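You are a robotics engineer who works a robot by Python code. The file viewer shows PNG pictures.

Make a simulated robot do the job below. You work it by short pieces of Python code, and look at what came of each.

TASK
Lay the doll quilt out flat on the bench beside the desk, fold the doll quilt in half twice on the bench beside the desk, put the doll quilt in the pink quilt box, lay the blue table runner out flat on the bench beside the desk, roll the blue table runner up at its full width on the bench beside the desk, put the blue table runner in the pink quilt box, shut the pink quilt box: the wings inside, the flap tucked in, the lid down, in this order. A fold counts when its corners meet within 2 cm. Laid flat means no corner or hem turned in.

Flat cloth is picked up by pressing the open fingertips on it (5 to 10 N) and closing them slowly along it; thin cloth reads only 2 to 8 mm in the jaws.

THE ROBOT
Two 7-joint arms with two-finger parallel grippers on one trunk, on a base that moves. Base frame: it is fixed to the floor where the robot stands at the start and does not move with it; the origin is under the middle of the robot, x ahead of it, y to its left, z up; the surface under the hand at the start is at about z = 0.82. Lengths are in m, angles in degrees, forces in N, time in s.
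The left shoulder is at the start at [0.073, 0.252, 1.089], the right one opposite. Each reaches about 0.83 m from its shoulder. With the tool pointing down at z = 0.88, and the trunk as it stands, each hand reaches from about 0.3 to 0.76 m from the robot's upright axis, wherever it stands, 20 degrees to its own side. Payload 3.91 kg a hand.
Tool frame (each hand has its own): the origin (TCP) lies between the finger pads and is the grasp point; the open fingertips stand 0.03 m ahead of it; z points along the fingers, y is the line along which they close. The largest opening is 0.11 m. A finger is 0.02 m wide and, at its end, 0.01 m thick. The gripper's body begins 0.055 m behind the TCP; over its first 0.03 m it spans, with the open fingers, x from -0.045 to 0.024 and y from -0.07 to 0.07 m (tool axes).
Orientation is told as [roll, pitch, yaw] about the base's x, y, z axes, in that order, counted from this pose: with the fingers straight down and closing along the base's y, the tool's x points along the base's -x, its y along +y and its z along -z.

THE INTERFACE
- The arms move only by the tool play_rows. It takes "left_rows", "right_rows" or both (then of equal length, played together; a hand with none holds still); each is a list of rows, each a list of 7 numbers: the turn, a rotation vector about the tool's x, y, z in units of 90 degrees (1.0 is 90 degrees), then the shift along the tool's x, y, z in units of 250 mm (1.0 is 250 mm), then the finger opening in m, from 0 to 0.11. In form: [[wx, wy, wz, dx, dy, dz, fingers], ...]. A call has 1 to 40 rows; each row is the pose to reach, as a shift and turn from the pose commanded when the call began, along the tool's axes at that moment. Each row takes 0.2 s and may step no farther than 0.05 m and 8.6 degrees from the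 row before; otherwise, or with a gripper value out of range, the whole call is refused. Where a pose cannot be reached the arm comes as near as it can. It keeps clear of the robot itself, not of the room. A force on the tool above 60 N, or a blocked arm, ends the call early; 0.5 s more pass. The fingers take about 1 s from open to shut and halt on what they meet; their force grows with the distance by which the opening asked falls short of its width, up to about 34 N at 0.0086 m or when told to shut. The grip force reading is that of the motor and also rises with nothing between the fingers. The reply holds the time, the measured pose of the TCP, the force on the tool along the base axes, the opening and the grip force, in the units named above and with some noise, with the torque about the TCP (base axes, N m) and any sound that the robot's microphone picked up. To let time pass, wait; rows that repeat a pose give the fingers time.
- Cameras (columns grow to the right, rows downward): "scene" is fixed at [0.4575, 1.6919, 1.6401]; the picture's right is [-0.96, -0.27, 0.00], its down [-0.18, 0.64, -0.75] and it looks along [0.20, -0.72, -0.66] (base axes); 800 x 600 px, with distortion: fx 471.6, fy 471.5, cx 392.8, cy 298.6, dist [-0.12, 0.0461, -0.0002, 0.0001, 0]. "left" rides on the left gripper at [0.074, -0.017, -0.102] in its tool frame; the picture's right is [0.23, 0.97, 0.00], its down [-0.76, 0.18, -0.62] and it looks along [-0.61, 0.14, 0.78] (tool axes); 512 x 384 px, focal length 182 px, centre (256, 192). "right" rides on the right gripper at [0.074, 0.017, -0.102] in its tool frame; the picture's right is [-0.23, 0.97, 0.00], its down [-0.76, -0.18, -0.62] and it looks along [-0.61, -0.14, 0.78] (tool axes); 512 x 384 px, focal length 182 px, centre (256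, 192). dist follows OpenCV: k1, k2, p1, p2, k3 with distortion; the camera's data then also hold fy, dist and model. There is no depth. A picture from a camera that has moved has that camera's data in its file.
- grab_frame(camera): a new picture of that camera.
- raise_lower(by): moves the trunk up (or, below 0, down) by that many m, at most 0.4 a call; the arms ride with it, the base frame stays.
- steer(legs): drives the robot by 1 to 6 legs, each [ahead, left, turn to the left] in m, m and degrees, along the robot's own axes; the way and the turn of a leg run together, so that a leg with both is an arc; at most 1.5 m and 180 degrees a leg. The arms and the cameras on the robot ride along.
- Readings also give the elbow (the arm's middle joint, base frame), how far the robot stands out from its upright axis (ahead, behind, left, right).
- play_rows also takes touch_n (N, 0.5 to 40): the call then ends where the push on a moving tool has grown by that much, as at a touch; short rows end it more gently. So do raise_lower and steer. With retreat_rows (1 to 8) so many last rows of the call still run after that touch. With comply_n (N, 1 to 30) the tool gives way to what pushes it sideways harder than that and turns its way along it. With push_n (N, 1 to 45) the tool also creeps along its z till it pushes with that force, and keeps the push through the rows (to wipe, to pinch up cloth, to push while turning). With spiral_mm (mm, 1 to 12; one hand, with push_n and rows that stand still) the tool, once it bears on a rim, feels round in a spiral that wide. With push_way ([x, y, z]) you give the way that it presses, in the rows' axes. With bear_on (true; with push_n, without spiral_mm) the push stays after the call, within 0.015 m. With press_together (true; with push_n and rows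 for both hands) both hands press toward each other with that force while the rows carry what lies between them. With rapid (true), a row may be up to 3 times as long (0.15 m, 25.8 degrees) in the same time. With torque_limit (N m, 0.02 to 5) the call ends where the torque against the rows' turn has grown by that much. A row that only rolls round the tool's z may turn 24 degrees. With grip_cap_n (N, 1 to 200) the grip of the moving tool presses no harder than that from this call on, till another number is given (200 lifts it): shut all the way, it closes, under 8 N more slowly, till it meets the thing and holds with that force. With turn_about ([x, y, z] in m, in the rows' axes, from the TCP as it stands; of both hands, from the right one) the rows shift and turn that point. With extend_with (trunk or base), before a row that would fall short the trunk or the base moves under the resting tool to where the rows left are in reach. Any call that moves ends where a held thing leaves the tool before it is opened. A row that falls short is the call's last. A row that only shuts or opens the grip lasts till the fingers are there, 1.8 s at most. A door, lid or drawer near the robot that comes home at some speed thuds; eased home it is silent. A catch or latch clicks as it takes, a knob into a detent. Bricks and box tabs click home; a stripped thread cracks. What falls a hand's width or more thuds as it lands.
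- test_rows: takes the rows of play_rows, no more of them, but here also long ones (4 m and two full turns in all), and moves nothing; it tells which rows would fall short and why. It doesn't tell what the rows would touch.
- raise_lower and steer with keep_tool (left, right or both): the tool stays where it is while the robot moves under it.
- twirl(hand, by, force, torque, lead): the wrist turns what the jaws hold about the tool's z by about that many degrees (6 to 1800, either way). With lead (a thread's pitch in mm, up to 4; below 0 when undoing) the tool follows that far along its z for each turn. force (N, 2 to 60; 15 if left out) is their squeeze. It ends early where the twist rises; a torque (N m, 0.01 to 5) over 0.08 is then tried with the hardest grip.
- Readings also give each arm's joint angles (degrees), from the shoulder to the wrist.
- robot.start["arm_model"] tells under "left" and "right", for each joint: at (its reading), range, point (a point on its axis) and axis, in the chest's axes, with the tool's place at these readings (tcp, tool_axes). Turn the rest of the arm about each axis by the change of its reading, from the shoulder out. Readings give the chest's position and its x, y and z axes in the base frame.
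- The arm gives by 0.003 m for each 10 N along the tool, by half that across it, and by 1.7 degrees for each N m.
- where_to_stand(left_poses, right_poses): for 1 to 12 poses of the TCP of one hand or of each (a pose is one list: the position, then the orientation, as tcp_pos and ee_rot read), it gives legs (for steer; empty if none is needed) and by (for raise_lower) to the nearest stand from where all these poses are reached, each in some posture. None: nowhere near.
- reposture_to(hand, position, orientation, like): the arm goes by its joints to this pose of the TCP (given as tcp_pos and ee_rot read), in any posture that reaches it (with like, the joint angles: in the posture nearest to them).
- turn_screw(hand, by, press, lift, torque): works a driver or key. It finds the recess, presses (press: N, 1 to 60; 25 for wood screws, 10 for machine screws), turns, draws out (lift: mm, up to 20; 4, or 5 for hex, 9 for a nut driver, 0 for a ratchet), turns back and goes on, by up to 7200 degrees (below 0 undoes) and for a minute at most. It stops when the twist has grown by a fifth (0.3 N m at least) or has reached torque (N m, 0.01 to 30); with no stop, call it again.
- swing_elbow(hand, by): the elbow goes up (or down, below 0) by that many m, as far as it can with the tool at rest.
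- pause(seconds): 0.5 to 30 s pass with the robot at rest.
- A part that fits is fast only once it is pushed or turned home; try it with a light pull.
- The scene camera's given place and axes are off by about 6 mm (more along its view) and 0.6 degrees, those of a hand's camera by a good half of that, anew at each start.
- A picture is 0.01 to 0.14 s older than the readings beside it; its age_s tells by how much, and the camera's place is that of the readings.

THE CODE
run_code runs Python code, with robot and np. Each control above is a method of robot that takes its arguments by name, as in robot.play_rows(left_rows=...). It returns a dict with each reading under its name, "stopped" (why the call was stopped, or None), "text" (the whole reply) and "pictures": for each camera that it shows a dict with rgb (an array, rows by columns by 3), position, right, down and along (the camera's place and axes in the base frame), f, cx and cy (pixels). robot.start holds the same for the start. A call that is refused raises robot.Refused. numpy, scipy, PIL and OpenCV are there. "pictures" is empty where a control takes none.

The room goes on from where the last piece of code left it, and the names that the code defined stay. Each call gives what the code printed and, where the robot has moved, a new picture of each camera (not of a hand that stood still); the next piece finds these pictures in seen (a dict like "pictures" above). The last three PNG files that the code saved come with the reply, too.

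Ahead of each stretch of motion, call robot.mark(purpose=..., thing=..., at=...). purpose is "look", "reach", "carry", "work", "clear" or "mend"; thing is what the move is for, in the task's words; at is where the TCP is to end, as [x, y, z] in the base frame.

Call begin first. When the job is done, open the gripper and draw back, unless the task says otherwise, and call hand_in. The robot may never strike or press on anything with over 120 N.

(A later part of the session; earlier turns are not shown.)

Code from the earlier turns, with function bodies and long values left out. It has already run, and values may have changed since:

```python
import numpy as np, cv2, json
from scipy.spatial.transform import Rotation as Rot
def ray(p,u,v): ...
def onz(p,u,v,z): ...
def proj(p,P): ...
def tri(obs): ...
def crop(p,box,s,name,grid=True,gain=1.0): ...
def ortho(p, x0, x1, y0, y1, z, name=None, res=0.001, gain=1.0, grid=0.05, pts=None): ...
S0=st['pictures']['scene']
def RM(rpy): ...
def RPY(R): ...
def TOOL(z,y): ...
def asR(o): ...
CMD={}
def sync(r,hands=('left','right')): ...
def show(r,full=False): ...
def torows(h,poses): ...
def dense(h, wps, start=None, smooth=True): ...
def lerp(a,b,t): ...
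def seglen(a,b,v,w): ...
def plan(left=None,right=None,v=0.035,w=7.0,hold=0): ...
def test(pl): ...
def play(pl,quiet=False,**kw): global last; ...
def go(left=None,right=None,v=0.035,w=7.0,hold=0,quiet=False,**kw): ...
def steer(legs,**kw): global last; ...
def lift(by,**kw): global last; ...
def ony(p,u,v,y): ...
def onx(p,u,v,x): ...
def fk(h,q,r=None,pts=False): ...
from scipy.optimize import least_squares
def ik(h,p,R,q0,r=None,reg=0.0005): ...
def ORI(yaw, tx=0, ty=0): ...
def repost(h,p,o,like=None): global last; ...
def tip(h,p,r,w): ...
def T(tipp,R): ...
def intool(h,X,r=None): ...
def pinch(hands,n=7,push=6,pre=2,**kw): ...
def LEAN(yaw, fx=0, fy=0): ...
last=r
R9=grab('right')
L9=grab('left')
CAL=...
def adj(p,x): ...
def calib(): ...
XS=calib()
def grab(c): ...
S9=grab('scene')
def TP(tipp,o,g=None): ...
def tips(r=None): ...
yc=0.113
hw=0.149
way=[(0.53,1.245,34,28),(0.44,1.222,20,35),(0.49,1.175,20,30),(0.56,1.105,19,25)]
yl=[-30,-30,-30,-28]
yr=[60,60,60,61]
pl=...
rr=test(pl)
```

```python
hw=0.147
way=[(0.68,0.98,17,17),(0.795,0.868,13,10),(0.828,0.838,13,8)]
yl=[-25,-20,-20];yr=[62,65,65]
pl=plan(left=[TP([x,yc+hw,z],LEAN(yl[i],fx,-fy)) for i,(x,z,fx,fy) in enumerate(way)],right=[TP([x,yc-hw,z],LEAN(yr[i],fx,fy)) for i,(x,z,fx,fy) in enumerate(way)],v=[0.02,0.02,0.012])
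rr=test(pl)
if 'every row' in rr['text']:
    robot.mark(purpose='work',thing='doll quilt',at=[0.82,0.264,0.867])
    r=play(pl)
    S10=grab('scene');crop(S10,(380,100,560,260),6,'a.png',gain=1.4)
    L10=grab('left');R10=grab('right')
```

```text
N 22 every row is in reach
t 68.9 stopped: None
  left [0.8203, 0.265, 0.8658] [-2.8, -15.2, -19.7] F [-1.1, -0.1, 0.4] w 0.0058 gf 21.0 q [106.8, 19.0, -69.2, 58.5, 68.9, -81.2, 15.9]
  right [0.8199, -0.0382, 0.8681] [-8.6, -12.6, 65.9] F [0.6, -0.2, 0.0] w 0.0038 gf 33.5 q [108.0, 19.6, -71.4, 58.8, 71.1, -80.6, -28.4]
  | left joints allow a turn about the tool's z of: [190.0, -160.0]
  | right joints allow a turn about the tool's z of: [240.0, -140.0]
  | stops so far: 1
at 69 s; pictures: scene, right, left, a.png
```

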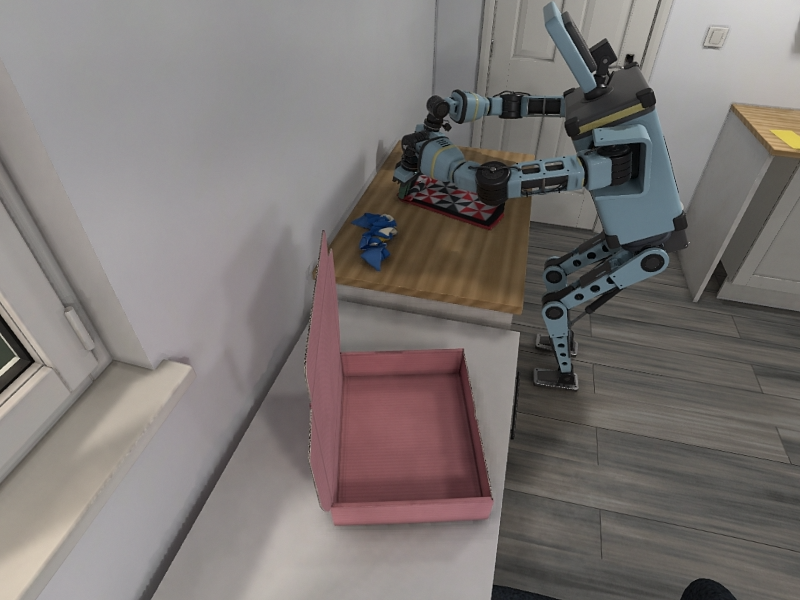

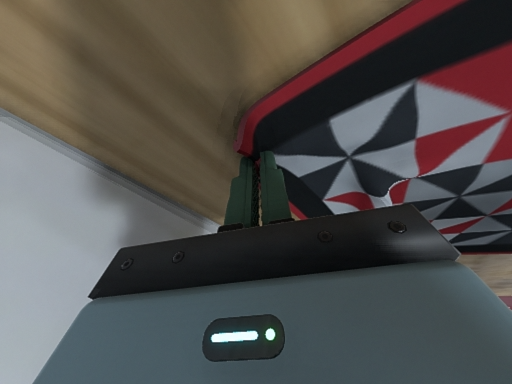

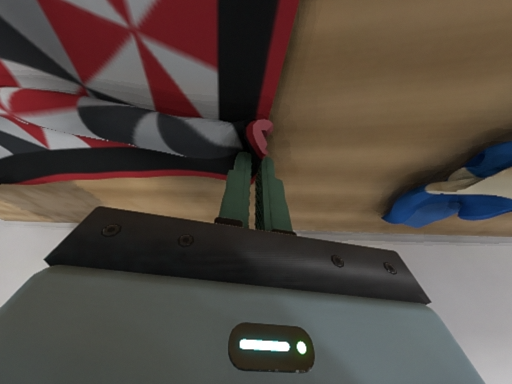

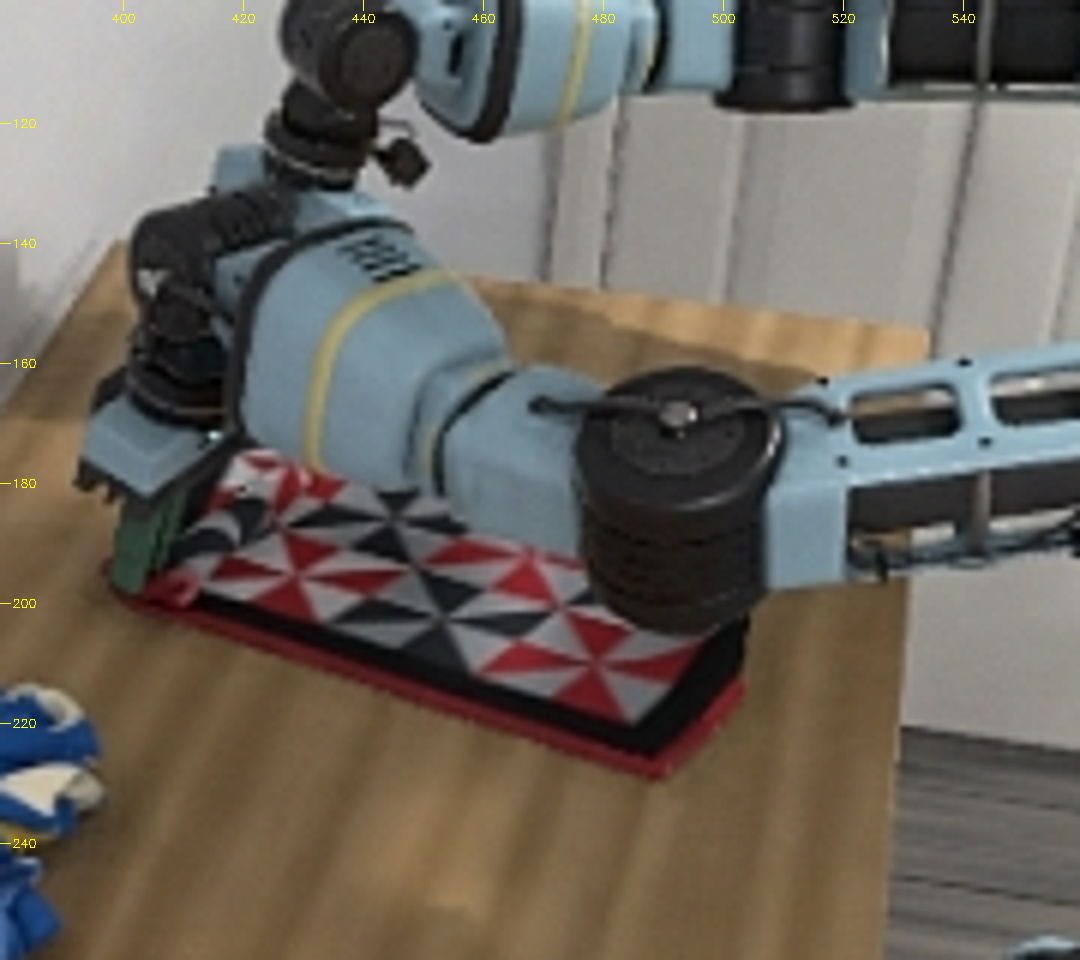

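```python
a=ortho(S10,0.35,1.0,-0.2,0.45,0.826,'a.png',res=0.0007,gain=1.5)
a=ortho(L10,0.68,0.98,0.0,0.4,0.826,'b.png',res=0.0004,gain=1.6)
a=ortho(R10,0.66,0.96,-0.15,0.25,0.826,'c.png',res=0.0004,gain=1.6)
```

```text
at 69 s; pictures: a.png, b.png, c.png
```

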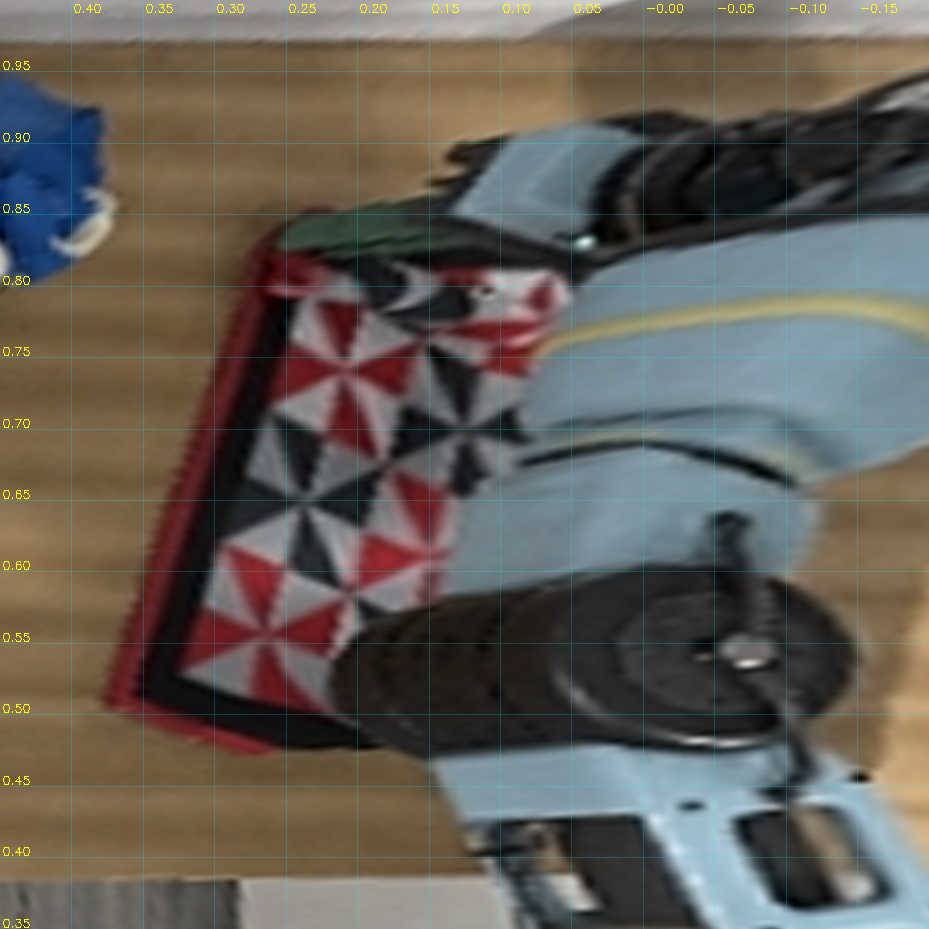

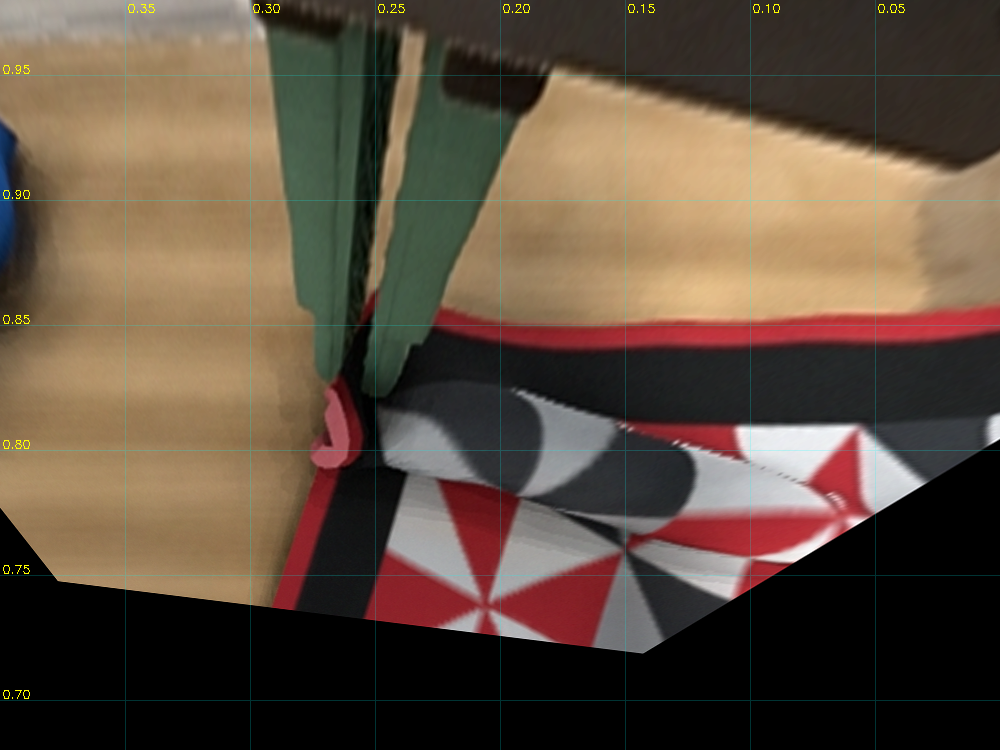

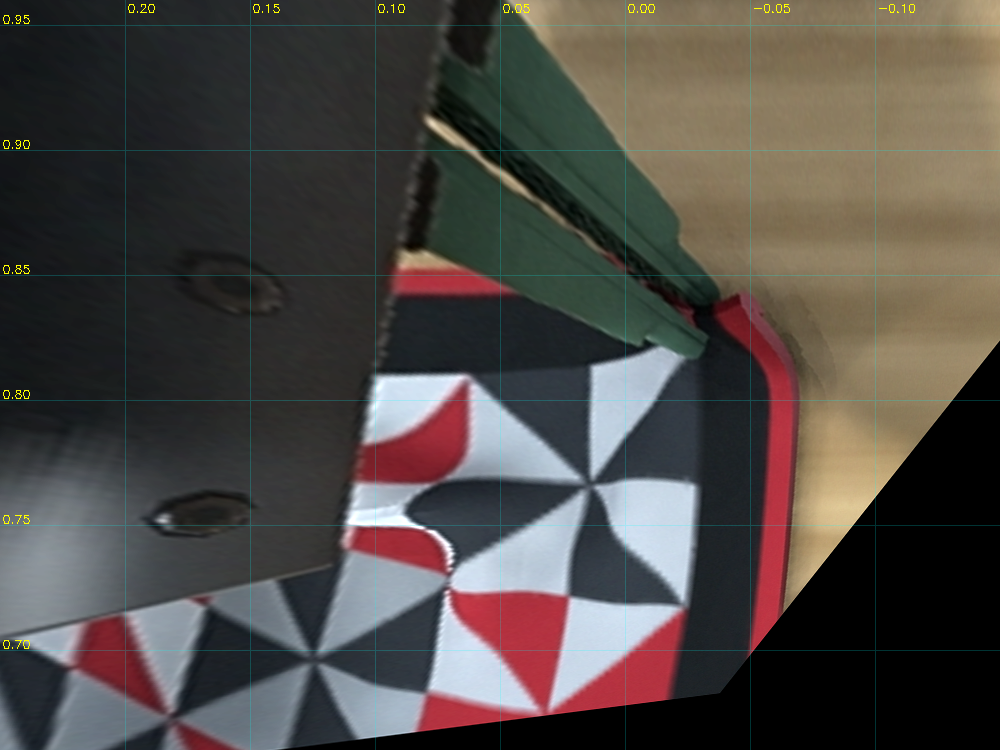

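```python
p,R,g=CMD['left']
robot.mark(purpose='mend',thing='doll quilt',at=[0.62,0.22,1.04])
pl=plan(left=[(p+[0.002,0.004,0],None,0.03),(p+[0.002,0.008,0.03],None,0.04),([0.74,0.25,0.99],LEAN(-30,8,-8),0.045),([0.62,0.22,1.04],LEAN(-70,0,-8),0.045)],v=[0.004,0.015,0.03,0.03])
rr=test(pl)
if 'every row' in rr['text']:
    r=play(pl)
    S11=grab('scene');L11=grab('left');R11=grab('right')
    a=ortho(S11,0.35,1.0,-0.2,0.45,0.826,'a.png',res=0.0007,gain=1.5)
    a=ortho(L11,0.33,1.0,-0.2,0.45,0.826,'b.png',res=0.0007,gain=1.5)
```

```text
N 16 every row is in reach
t 72.5 stopped: None
  left [0.6196, 0.2222, 1.0382] [-2.2, -7.5, -69.7] F [-0.1, 0.5, -0.1] w 0.0447 gf 0.1 q [125.2, 30.4, -71.8, 99.4, 99.8, -101.9, 1.8]
  right [0.8203, -0.038, 0.8686] [-8.7, -12.8, 65.7] F [0.3, -0.3, 0.9] w 0.0038 gf 33.8 q [109.2, 19.9, -72.9, 59.0, 72.4, -80.2, -28.1]
  | left joints allow a turn about the tool's z of: [170.0, -170.0]
  | stops so far: 1
at 72 s; pictures: scene, left, a.png, b.png
```

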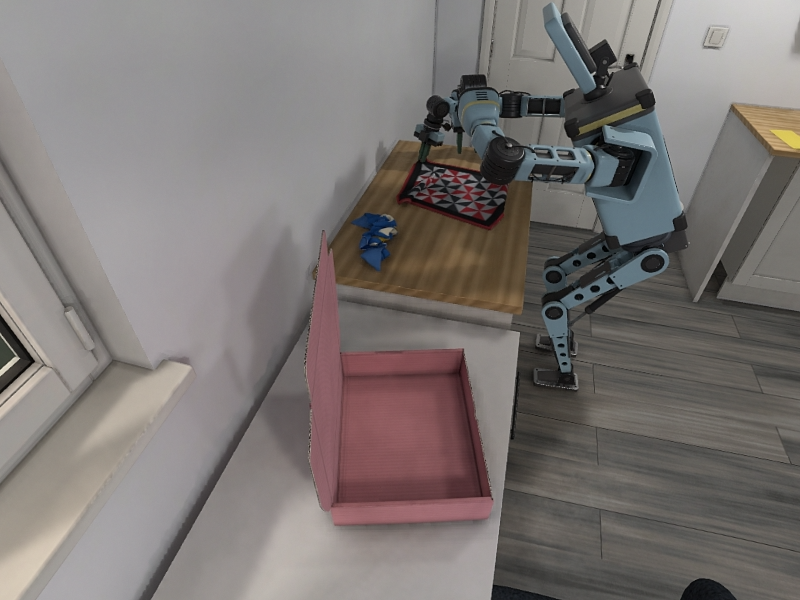

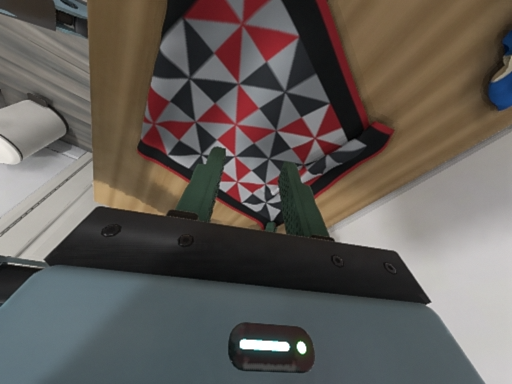

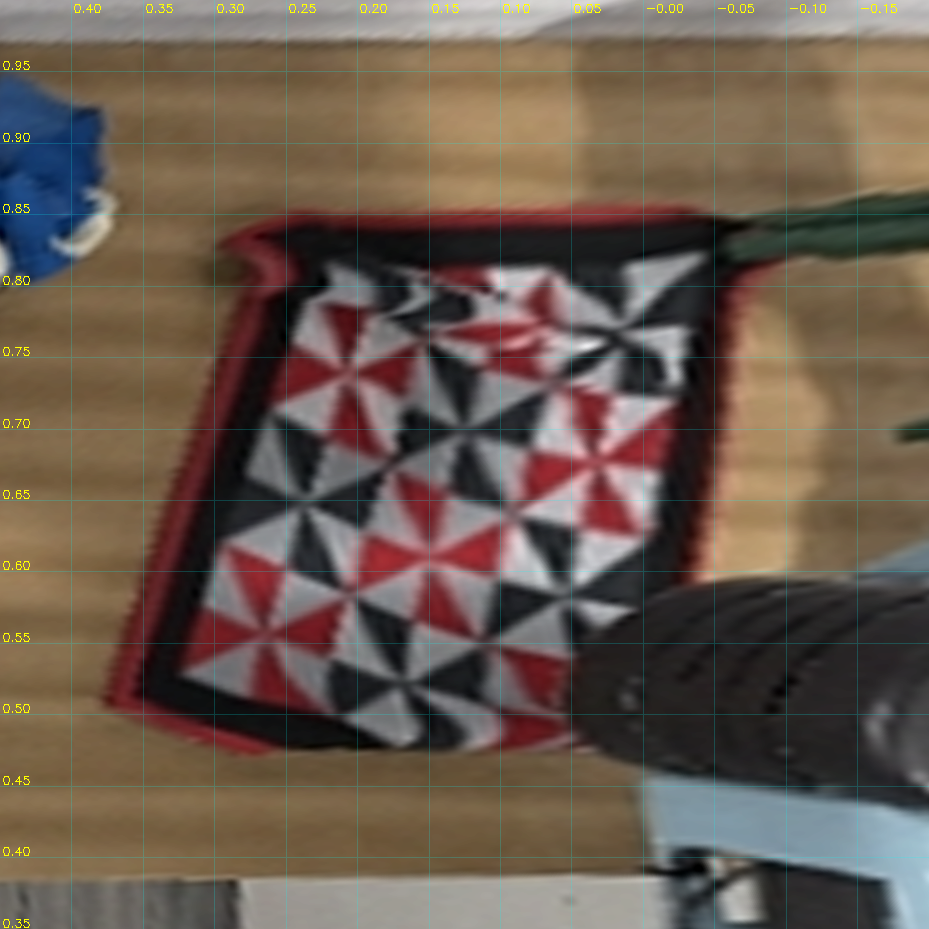

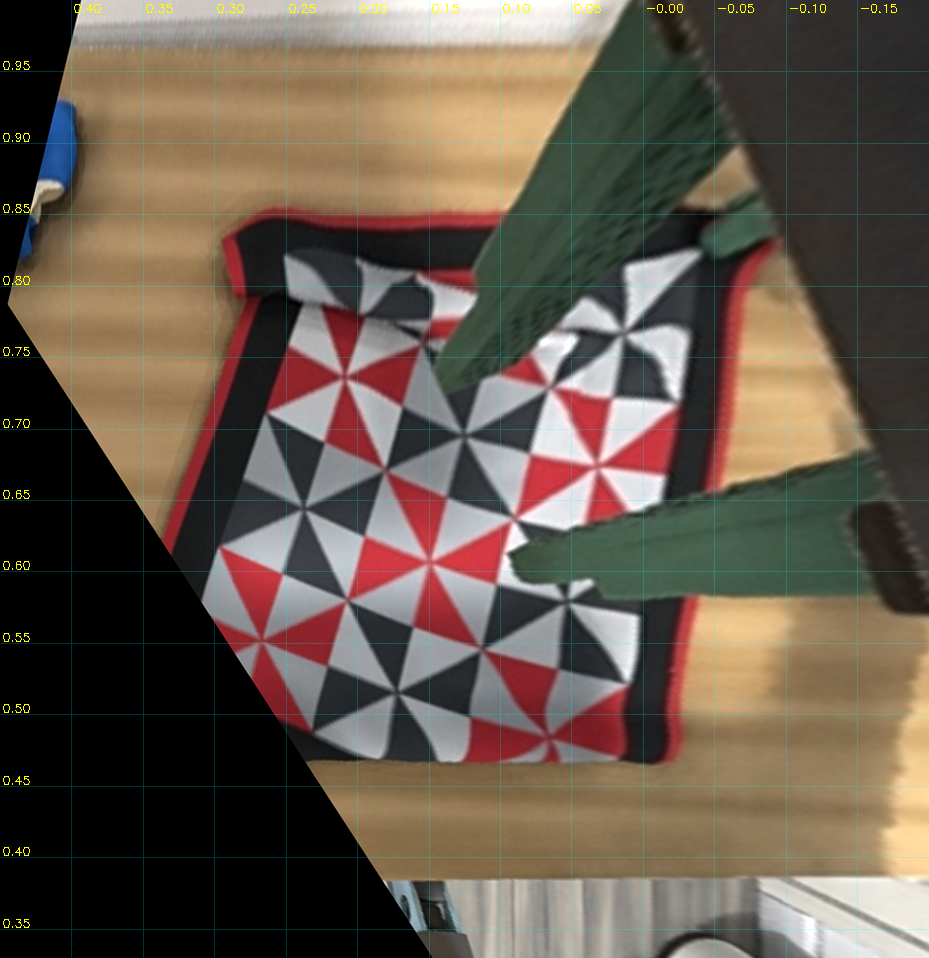

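```python
crop(L11,(300,80,420,200),9,'a.png',gain=1.7)
crop(S11,(385,165,445,215),16,'b.png',gain=1.7)
crop(R11,(380,180,512,280),8,'c.png',gain=1.7)
print(tri([(L11,394.5,130),(S11,398,201)]),tri([(L11,375,123),(S11,409,200.5)]))
print(robot.where_to_stand(left_poses=[[0.85,0.28,0.852,0,0,-90]],right_poses=[[0.85,-0.055,0.852,0,0,90]])['text'])
```

```text
(array([0.8296, 0.2949, 0.8346]), [0.0026, 0.0026]) (array([0.7929, 0.2842, 0.836 ]), [0.003, 0.003])
legs: None
by: None
at 72 s; pictures: scene, a.png, b.png, c.png
```

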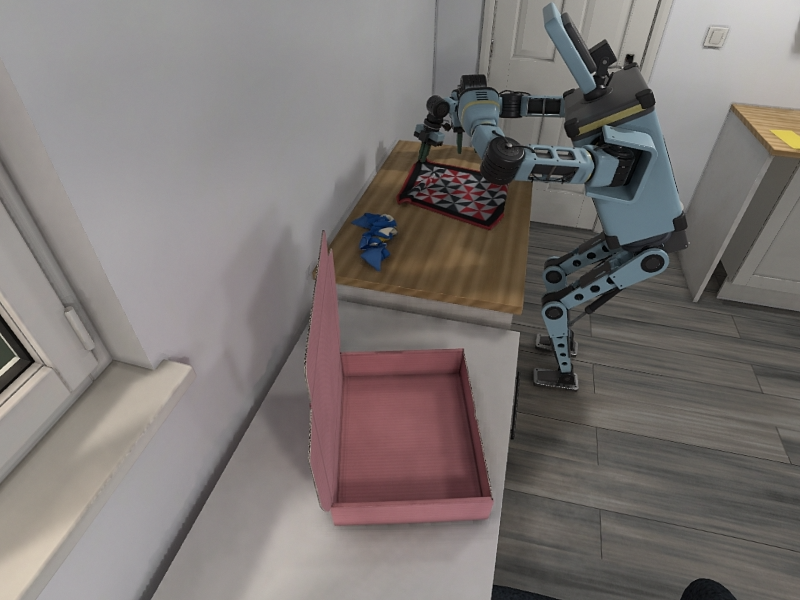

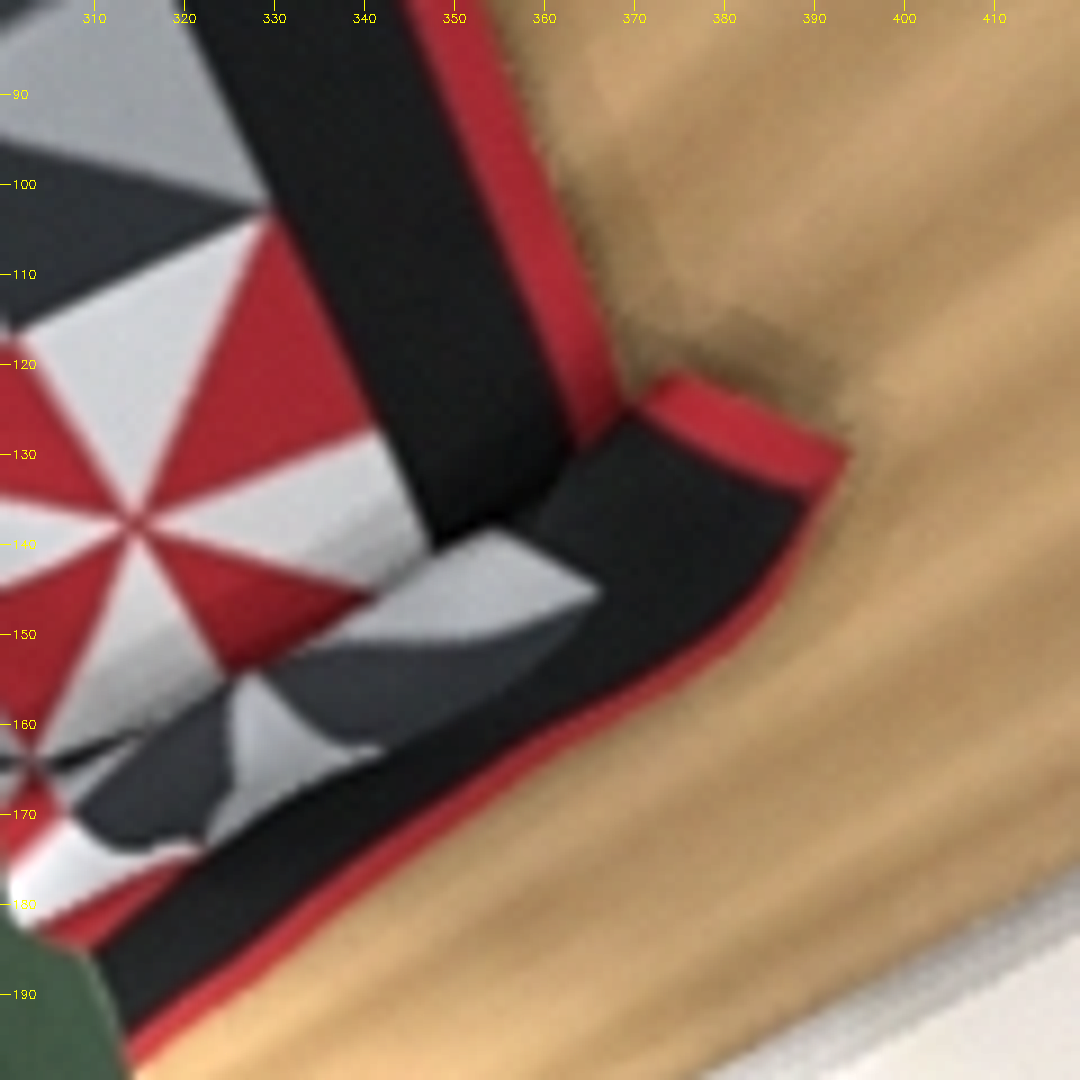

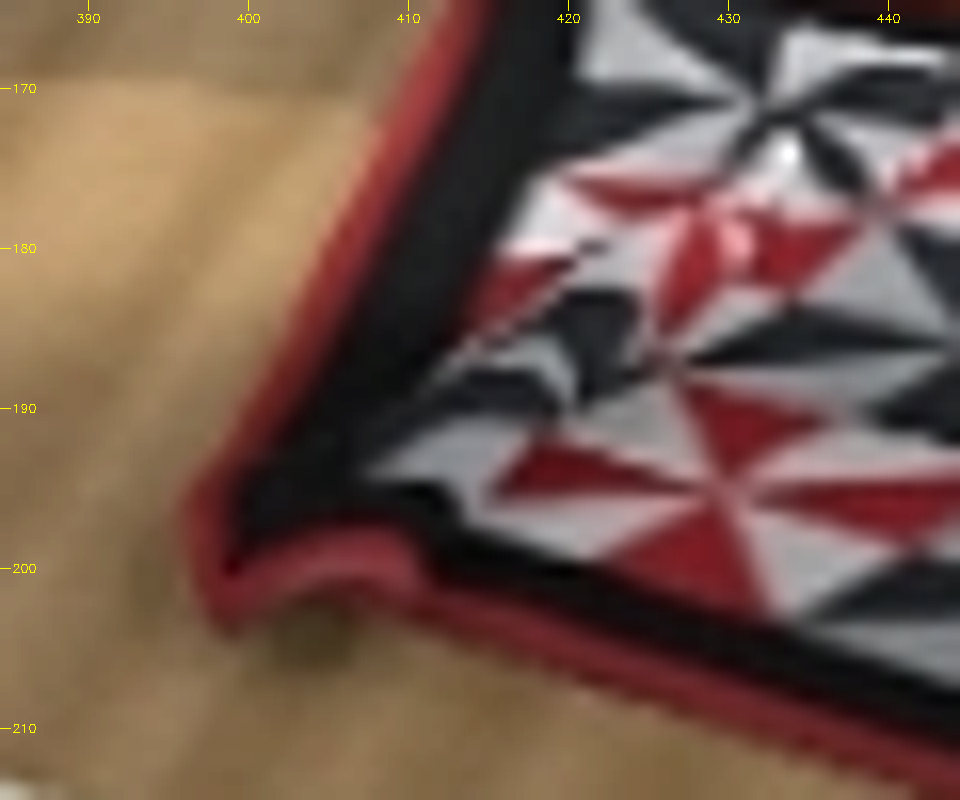

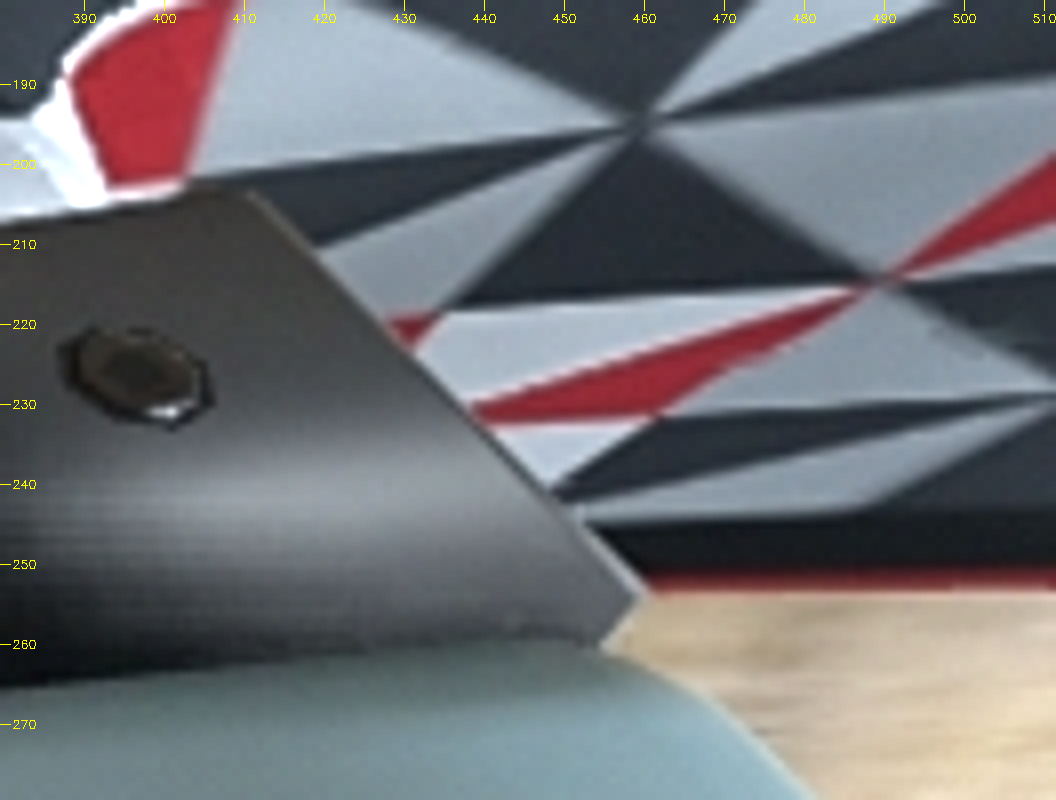

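```python
oL=ORI(16,0,-56);u=np.array([0.276,-0.961,0])
pl=plan(left=[([0.72,0.33,0.98],LEAN(-25,10,-30),0.04),TP([0.803,0.335,0.885],oL,0.03),TP([0.811,0.308,0.862],oL,0.03)],v=[0.035,0.03,0.015])
rr=test(pl)
if 'every row' in rr['text']:
    robot.mark(purpose='mend',thing='doll quilt',at=[float(x) for x in T([0.82,0.275,0.84],oL)])
    r=play(pl)
    L12=grab('left');crop(L12,(180,60,340,220),7,'a.png',gain=1.6)
```

```text
N 18 every row is in reach
t 76.6 stopped: None
  left [0.8046, 0.3343, 0.8772] [-56.0, 0.2, 16.2] F [0.2, -1.0, 0.2] w 0.0302 gf 0.0 q [95.9, 36.8, -59.1, 58.9, 115.9, -65.2, 21.6]
  right [0.8203, -0.0379, 0.8684] [-8.7, -12.8, 65.7] F [0.1, 0.2, -0.1] w 0.0038 gf 34.0 q [109.1, 19.9, -72.9, 58.9, 72.4, -80.1, -28.1]
  | left joints allow a turn about the tool's z of: [190.0, -170.0]
  | stops so far: 1
at 77 s; pictures: scene, left, a.png
```

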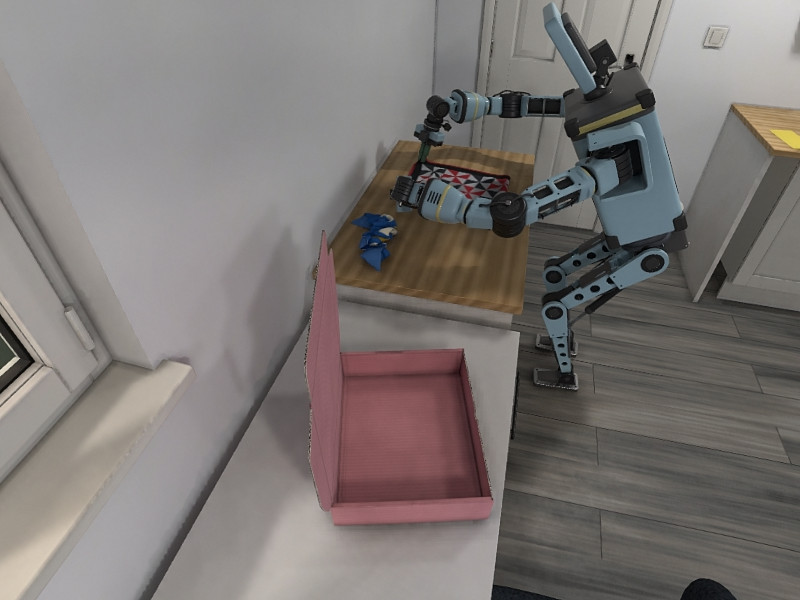

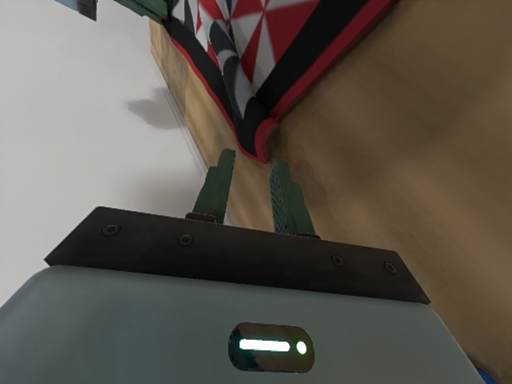

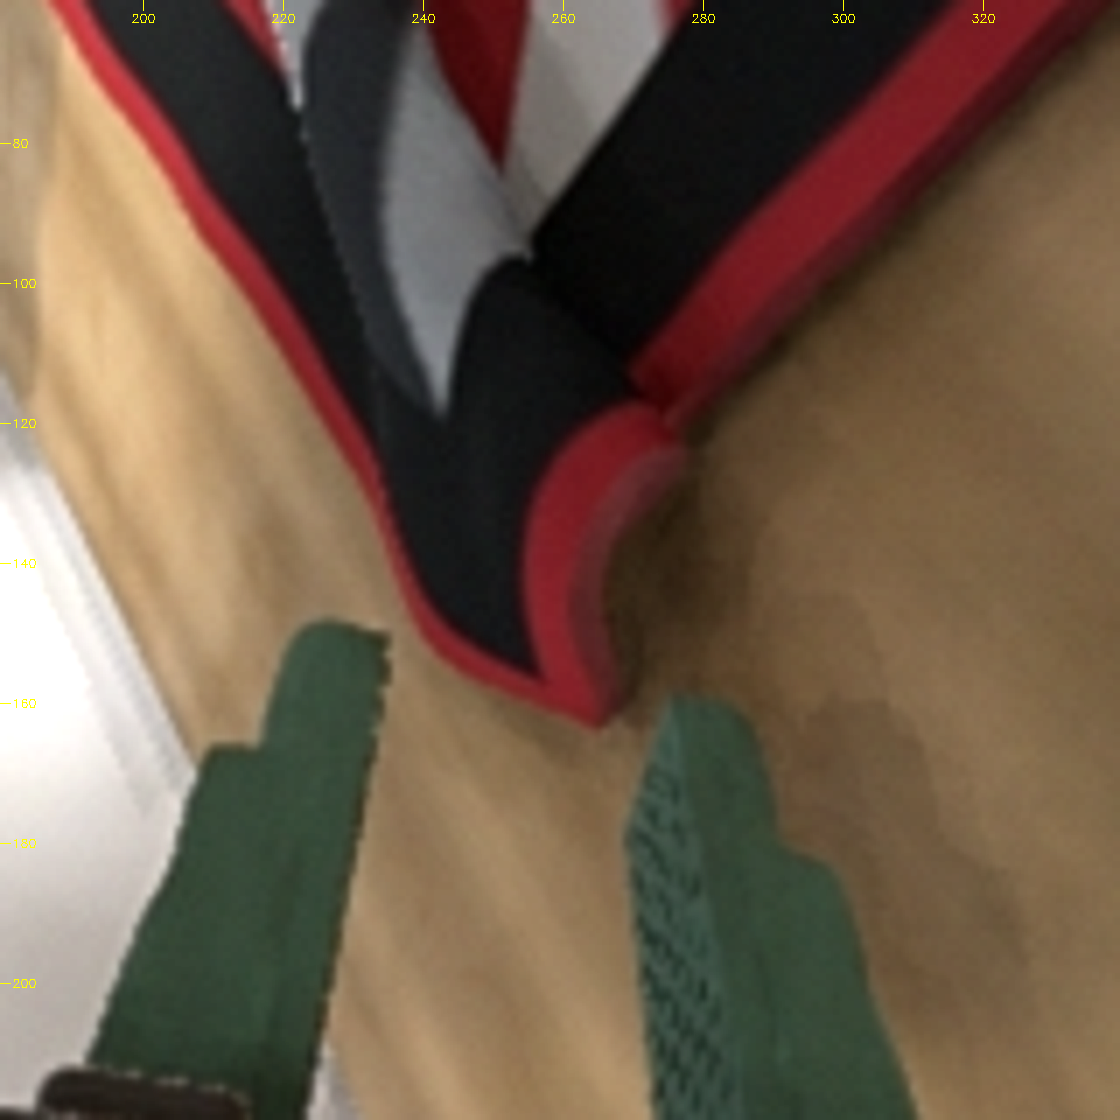

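```python
for n,a,b in [('tip',(265,163),(394.3,130)),('inner',(257,156.5),(389.5,134)),('tri',(243,119),(366.5,145)),('bend',(241,152),(382,150))]:
    X,e=tri([(L12,*a),(L11,*b)]);print(n,X,e,intool('left',X))
# hem points: lie on the vertical plane through the side hem
n_=np.array([0.276,-0.961,0]);p0=tri([(L12,265,163),(L11,394.3,130)])[0]
for uv in [(267.5,159),(265.5,145),(268,134),(274,127),(277,123),(261,145),(264,132)]:
    o,d=ray(L12,*uv);X=o+d*((p0-o)@n_)/(d@n_);print(uv,X,intool('left',X))
print(tips())
```

```text
tip [0.8293 0.2953 0.8326] [0.0013, 0.0013] [-0.013   0.0121  0.0616]
inner [0.8262 0.2875 0.8387] [0.0024, 0.0024] [-0.0078  0.0034  0.0637]
tri [0.8081 0.2551 0.8459] [0.0018, 0.0018] [ 0.0187 -0.017   0.0814]
bend [0.8439 0.2636 0.8393] [0.0021, 0.0021] [-0.0182 -0.0127  0.0865]
(267.5, 159) [0.826  0.2944 0.8318] [-0.0096  0.0128  0.0621]
(265.5, 145) [0.8109 0.29   0.8397] [0.0062 0.0064 0.0577]
(268, 134) [0.8006 0.2871 0.8404] [0.0169 0.0058 0.0573]
(274, 127) [0.7945 0.2853 0.8358] [0.0232 0.0097 0.0599]
(277, 123) [0.7911 0.2844 0.8337] [0.0267 0.0115 0.061 ]
(261, 145) [0.8106 0.2899 0.845 ] [0.0065 0.0019 0.0547]
(264, 132) [0.7988 0.2866 0.8456] [0.0188 0.0016 0.0544]
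{'left': array([0.8115, 0.3104, 0.8604]), 'right': array([ 0.8271, -0.0338,  0.8395])}
at 77 s; pictures: none, as the robot has not moved
```

```python
p,R,g=CMD['left']
p1=p+R@[0.006,-0.004,0.012];p2=p+R@[0.006,-0.004,0.037];p3=p2+u*0.013
r=go(left=[(p1,None,0.03),(p2,None,0.03),(p3,None,0.03)],v=[0.012,0.008,0.005],touch_n=4)
print(tips())
L13=grab('left');crop(L13,(180,80,340,230),7,'a.png',gain=1.8)
```

```text
t 79.1 stopped: None
  left [0.8114, 0.2889, 0.8606] [-56.0, 0.2, 16.2] F [1.1, -0.5, 0.3] w 0.0302 gf 0.2 q [96.1, 32.3, -62.1, 57.9, 115.0, -60.8, 22.9]
  right [0.8204, -0.0381, 0.8683] [-8.7, -12.8, 65.7] F [-0.5, -0.3, 0.6] w 0.0038 gf 33.9 q [109.3, 19.9, -72.9, 59.0, 72.4, -80.2, -28.0]
  | left joints allow a turn about the tool's z of: [190.0, -160.0]
  | stops so far: 1
{'left': array([0.8183, 0.265 , 0.8438]), 'right': array([ 0.8272, -0.034 ,  0.8394])}
at 79 s; pictures: scene, left, a.png
```

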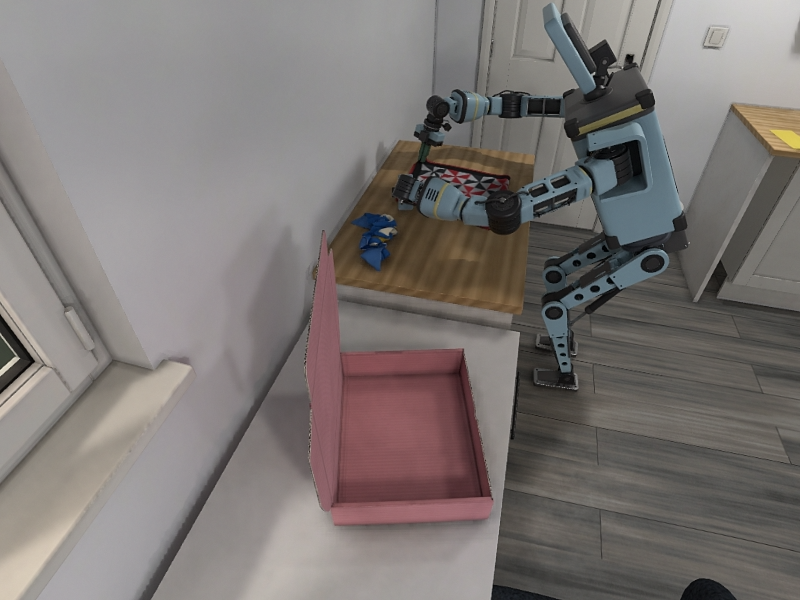

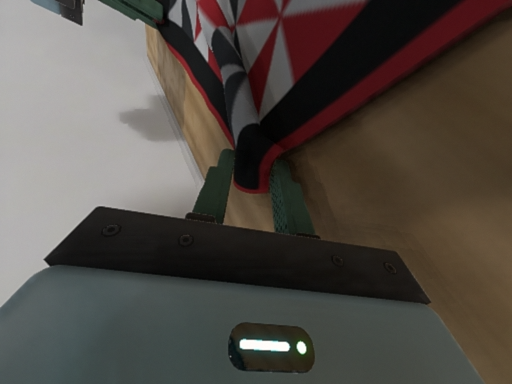

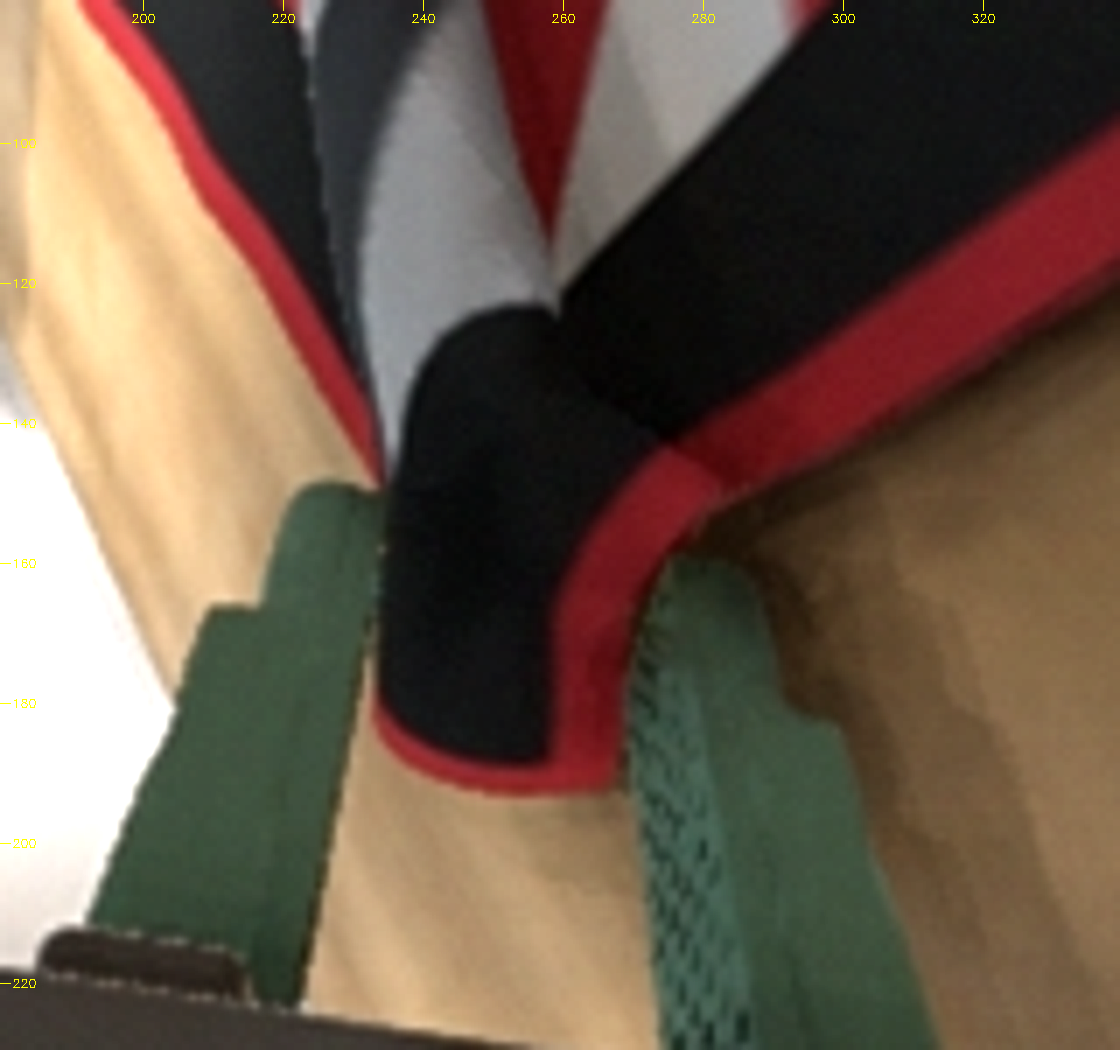

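```python
p,R,g=CMD['left']
r=play({'left':[(p+R@[0,0.001,0.002],R,0.024),(p+R@[0,0.002,0.004],R,0.018),(p+R@[0,0.002,0.005],R,0.012),(p+R@[0,0.002,0.005],R,0.0),(p+R@[0,0.002,0.005],R,0.0)]})
L13=grab('left');crop(L13,(180,80,340,230),7,'a.png',gain=1.8)
```

```text
t 80.8 stopped: None
  left [0.8115, 0.2846, 0.8558] [-56.1, 0.1, 16.1] F [0.2, -0.2, 0.1] w 0.0046 gf 23.1 q [95.8, 31.7, -62.0, 57.3, 114.9, -60.5, 22.6]
  right [0.8203, -0.038, 0.8683] [-8.7, -12.7, 65.8] F [0.7, -0.7, 0.7] w 0.0038 gf 34.6 q [109.2, 19.9, -72.9, 59.0, 72.4, -80.2, -28.0]
  | left joints allow a turn about the tool's z of: [190.0, -160.0]
  | stops so far: 1
at 81 s; pictures: scene, left, a.png
```

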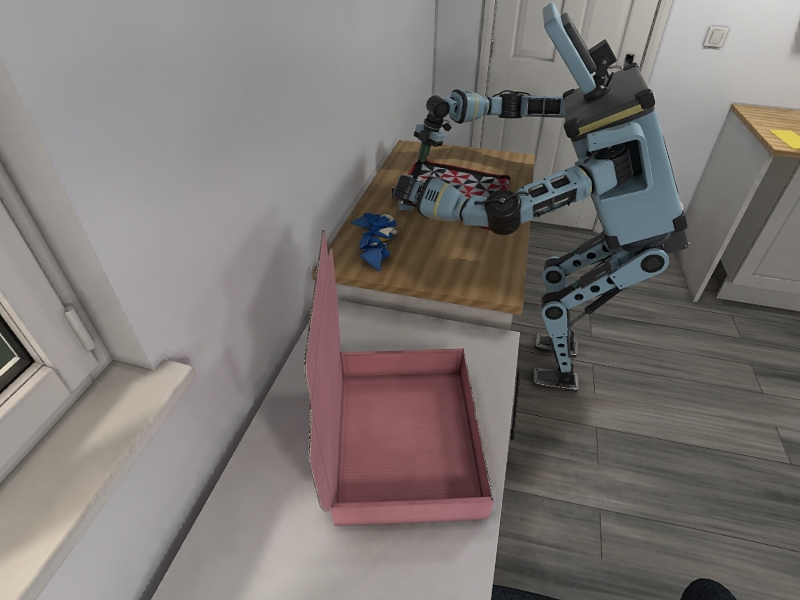

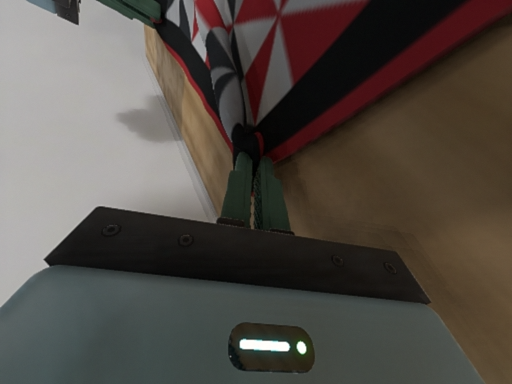

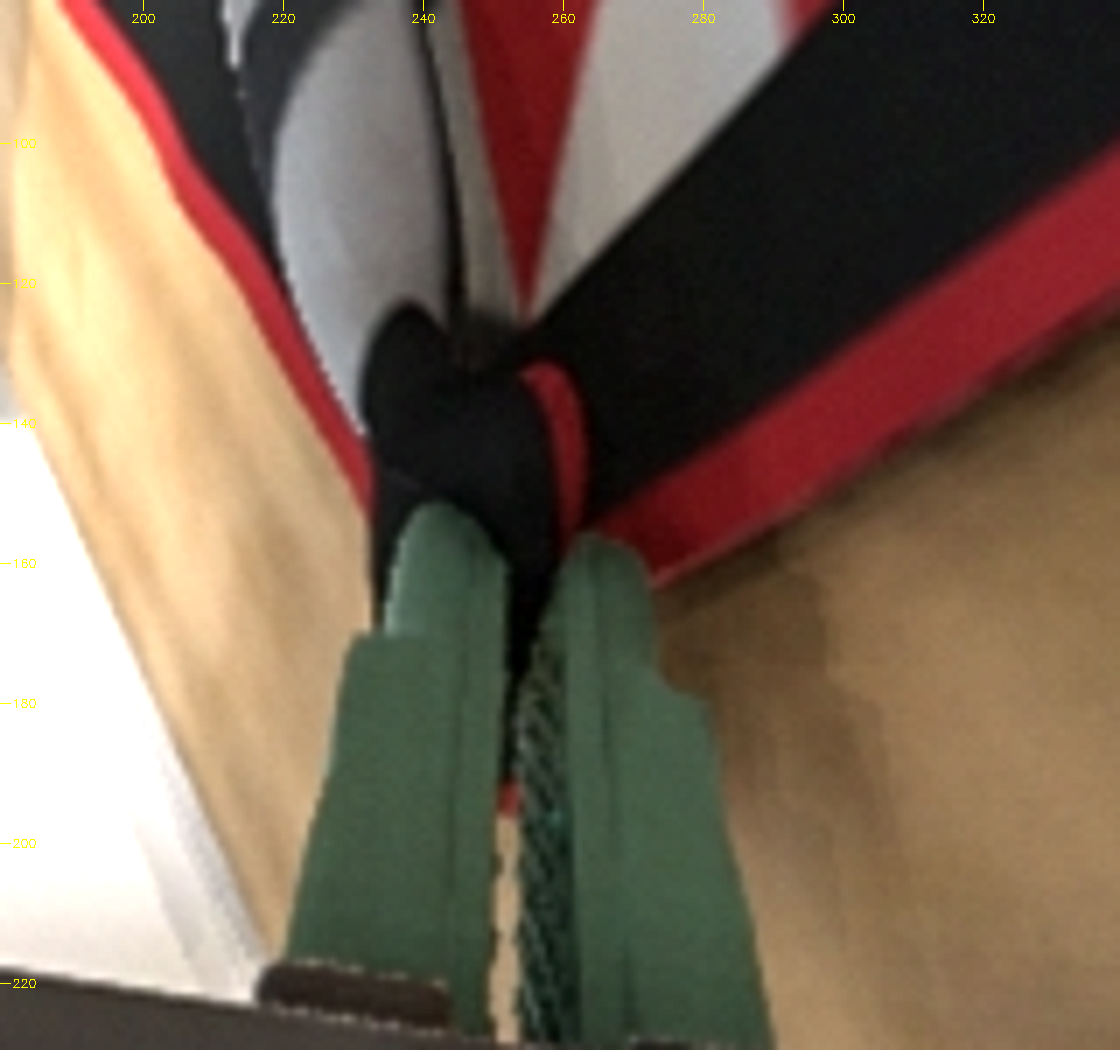

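```python
hw=0.146
way=[(0.815,0.885,12,50,8),(0.75,1.02,18,42,16),(0.63,1.19,28,38,26),(0.50,1.315,34,42,38)]
yl=[5,-5,-15,-22];yr=[65,63,60,60]
pl=plan(left=[TP([x,yc+hw,z],LEAN(yl[i],fx,-fl)) for i,(x,z,fx,fl,fr) in enumerate(way)],right=[TP([x,yc-hw,z],LEAN(yr[i],fx,fr)) for i,(x,z,fx,fl,fr) in enumerate(way)],v=[0.012,0.02,0.022,0.018])
rr=test(pl)
if 'every row' in rr['text']:
    robot.mark(purpose='mend',thing='doll quilt',at=[0.48,0.28,1.33])
    r=play(pl)
    S14=grab('scene');crop(S14,(430,20,590,240),5,'a.png',gain=1.4)
```

```text
N 34 left hand would fall short: row 34 (row 34: the arm would meet the robot's body; short by 0.006 m and 0.0 degrees; the last pose is in reach with the trunk moved by 0.05 m; with extend_with the robot looks for a place from which the rows are in reach)
right hand would fall short: row 34 (row 34: the arm would meet the robot's body; short by 0.02 m and 1.0 degrees; the last pose is in reach with the trunk moved by -0.05 m; with extend_with the robot looks for a place from which the rows are in reach)
at 81 s; pictures: scene
```

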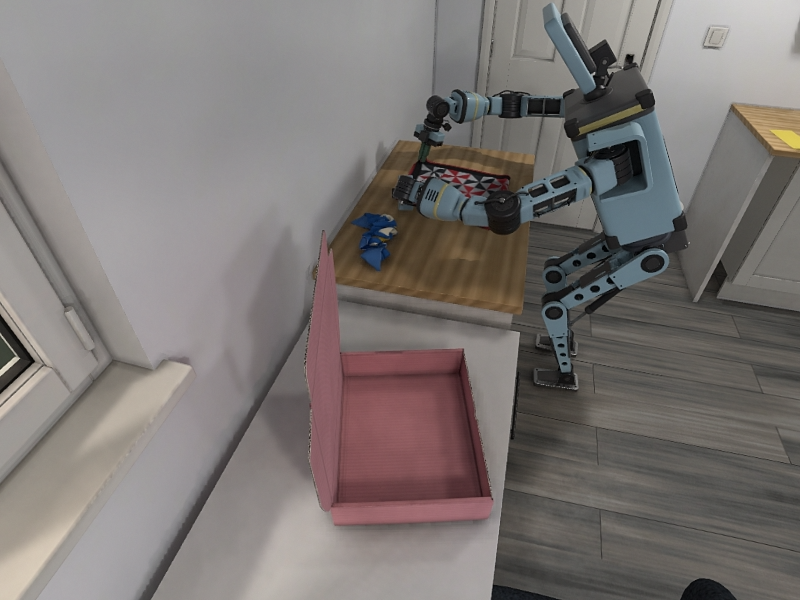

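```python
way[-1]=(0.53,1.315,36,40,36)
pl=plan(left=[TP([x,yc+hw,z],LEAN(yl[i],fx,-fl)) for i,(x,z,fx,fl,fr) in enumerate(way)],right=[TP([x,yc-hw,z],LEAN(yr[i],fx,fr)) for i,(x,z,fx,fl,fr) in enumerate(way)],v=[0.012,0.02,0.022,0.018])
rr=test(pl)
if 'every row' in rr['text']:
    robot.mark(purpose='mend',thing='doll quilt',at=[0.515,0.275,1.333])
    r=play(pl)
    S14=grab('scene');crop(S14,(430,20,590,240),5,'a.png',gain=1.4)
```

```text
N 32 every row is in reach
t 87.8 stopped: None
  left [0.5122, 0.277, 1.3308] [-30.7, -46.5, -8.6] F [0.8, -0.2, 0.0] w 0.0039 gf 34.4 q [148.7, 48.4, -49.6, 110.2, 109.1, -88.5, 56.1]
  right [0.512, -0.0487, 1.336] [-17.5, -48.7, 67.7] F [0.0, -0.4, -0.8] w 0.0038 gf 34.6 q [143.8, 40.7, -39.6, 108.3, 103.4, -100.3, 20.7]
  | left joints allow a turn about the tool's z of: [230.0, -40.0]
  | right joints allow a turn about the tool's z of: [0.0, -110.0]
  | stops so far: 1
at 88 s; pictures: scene, right, left, a.png
```

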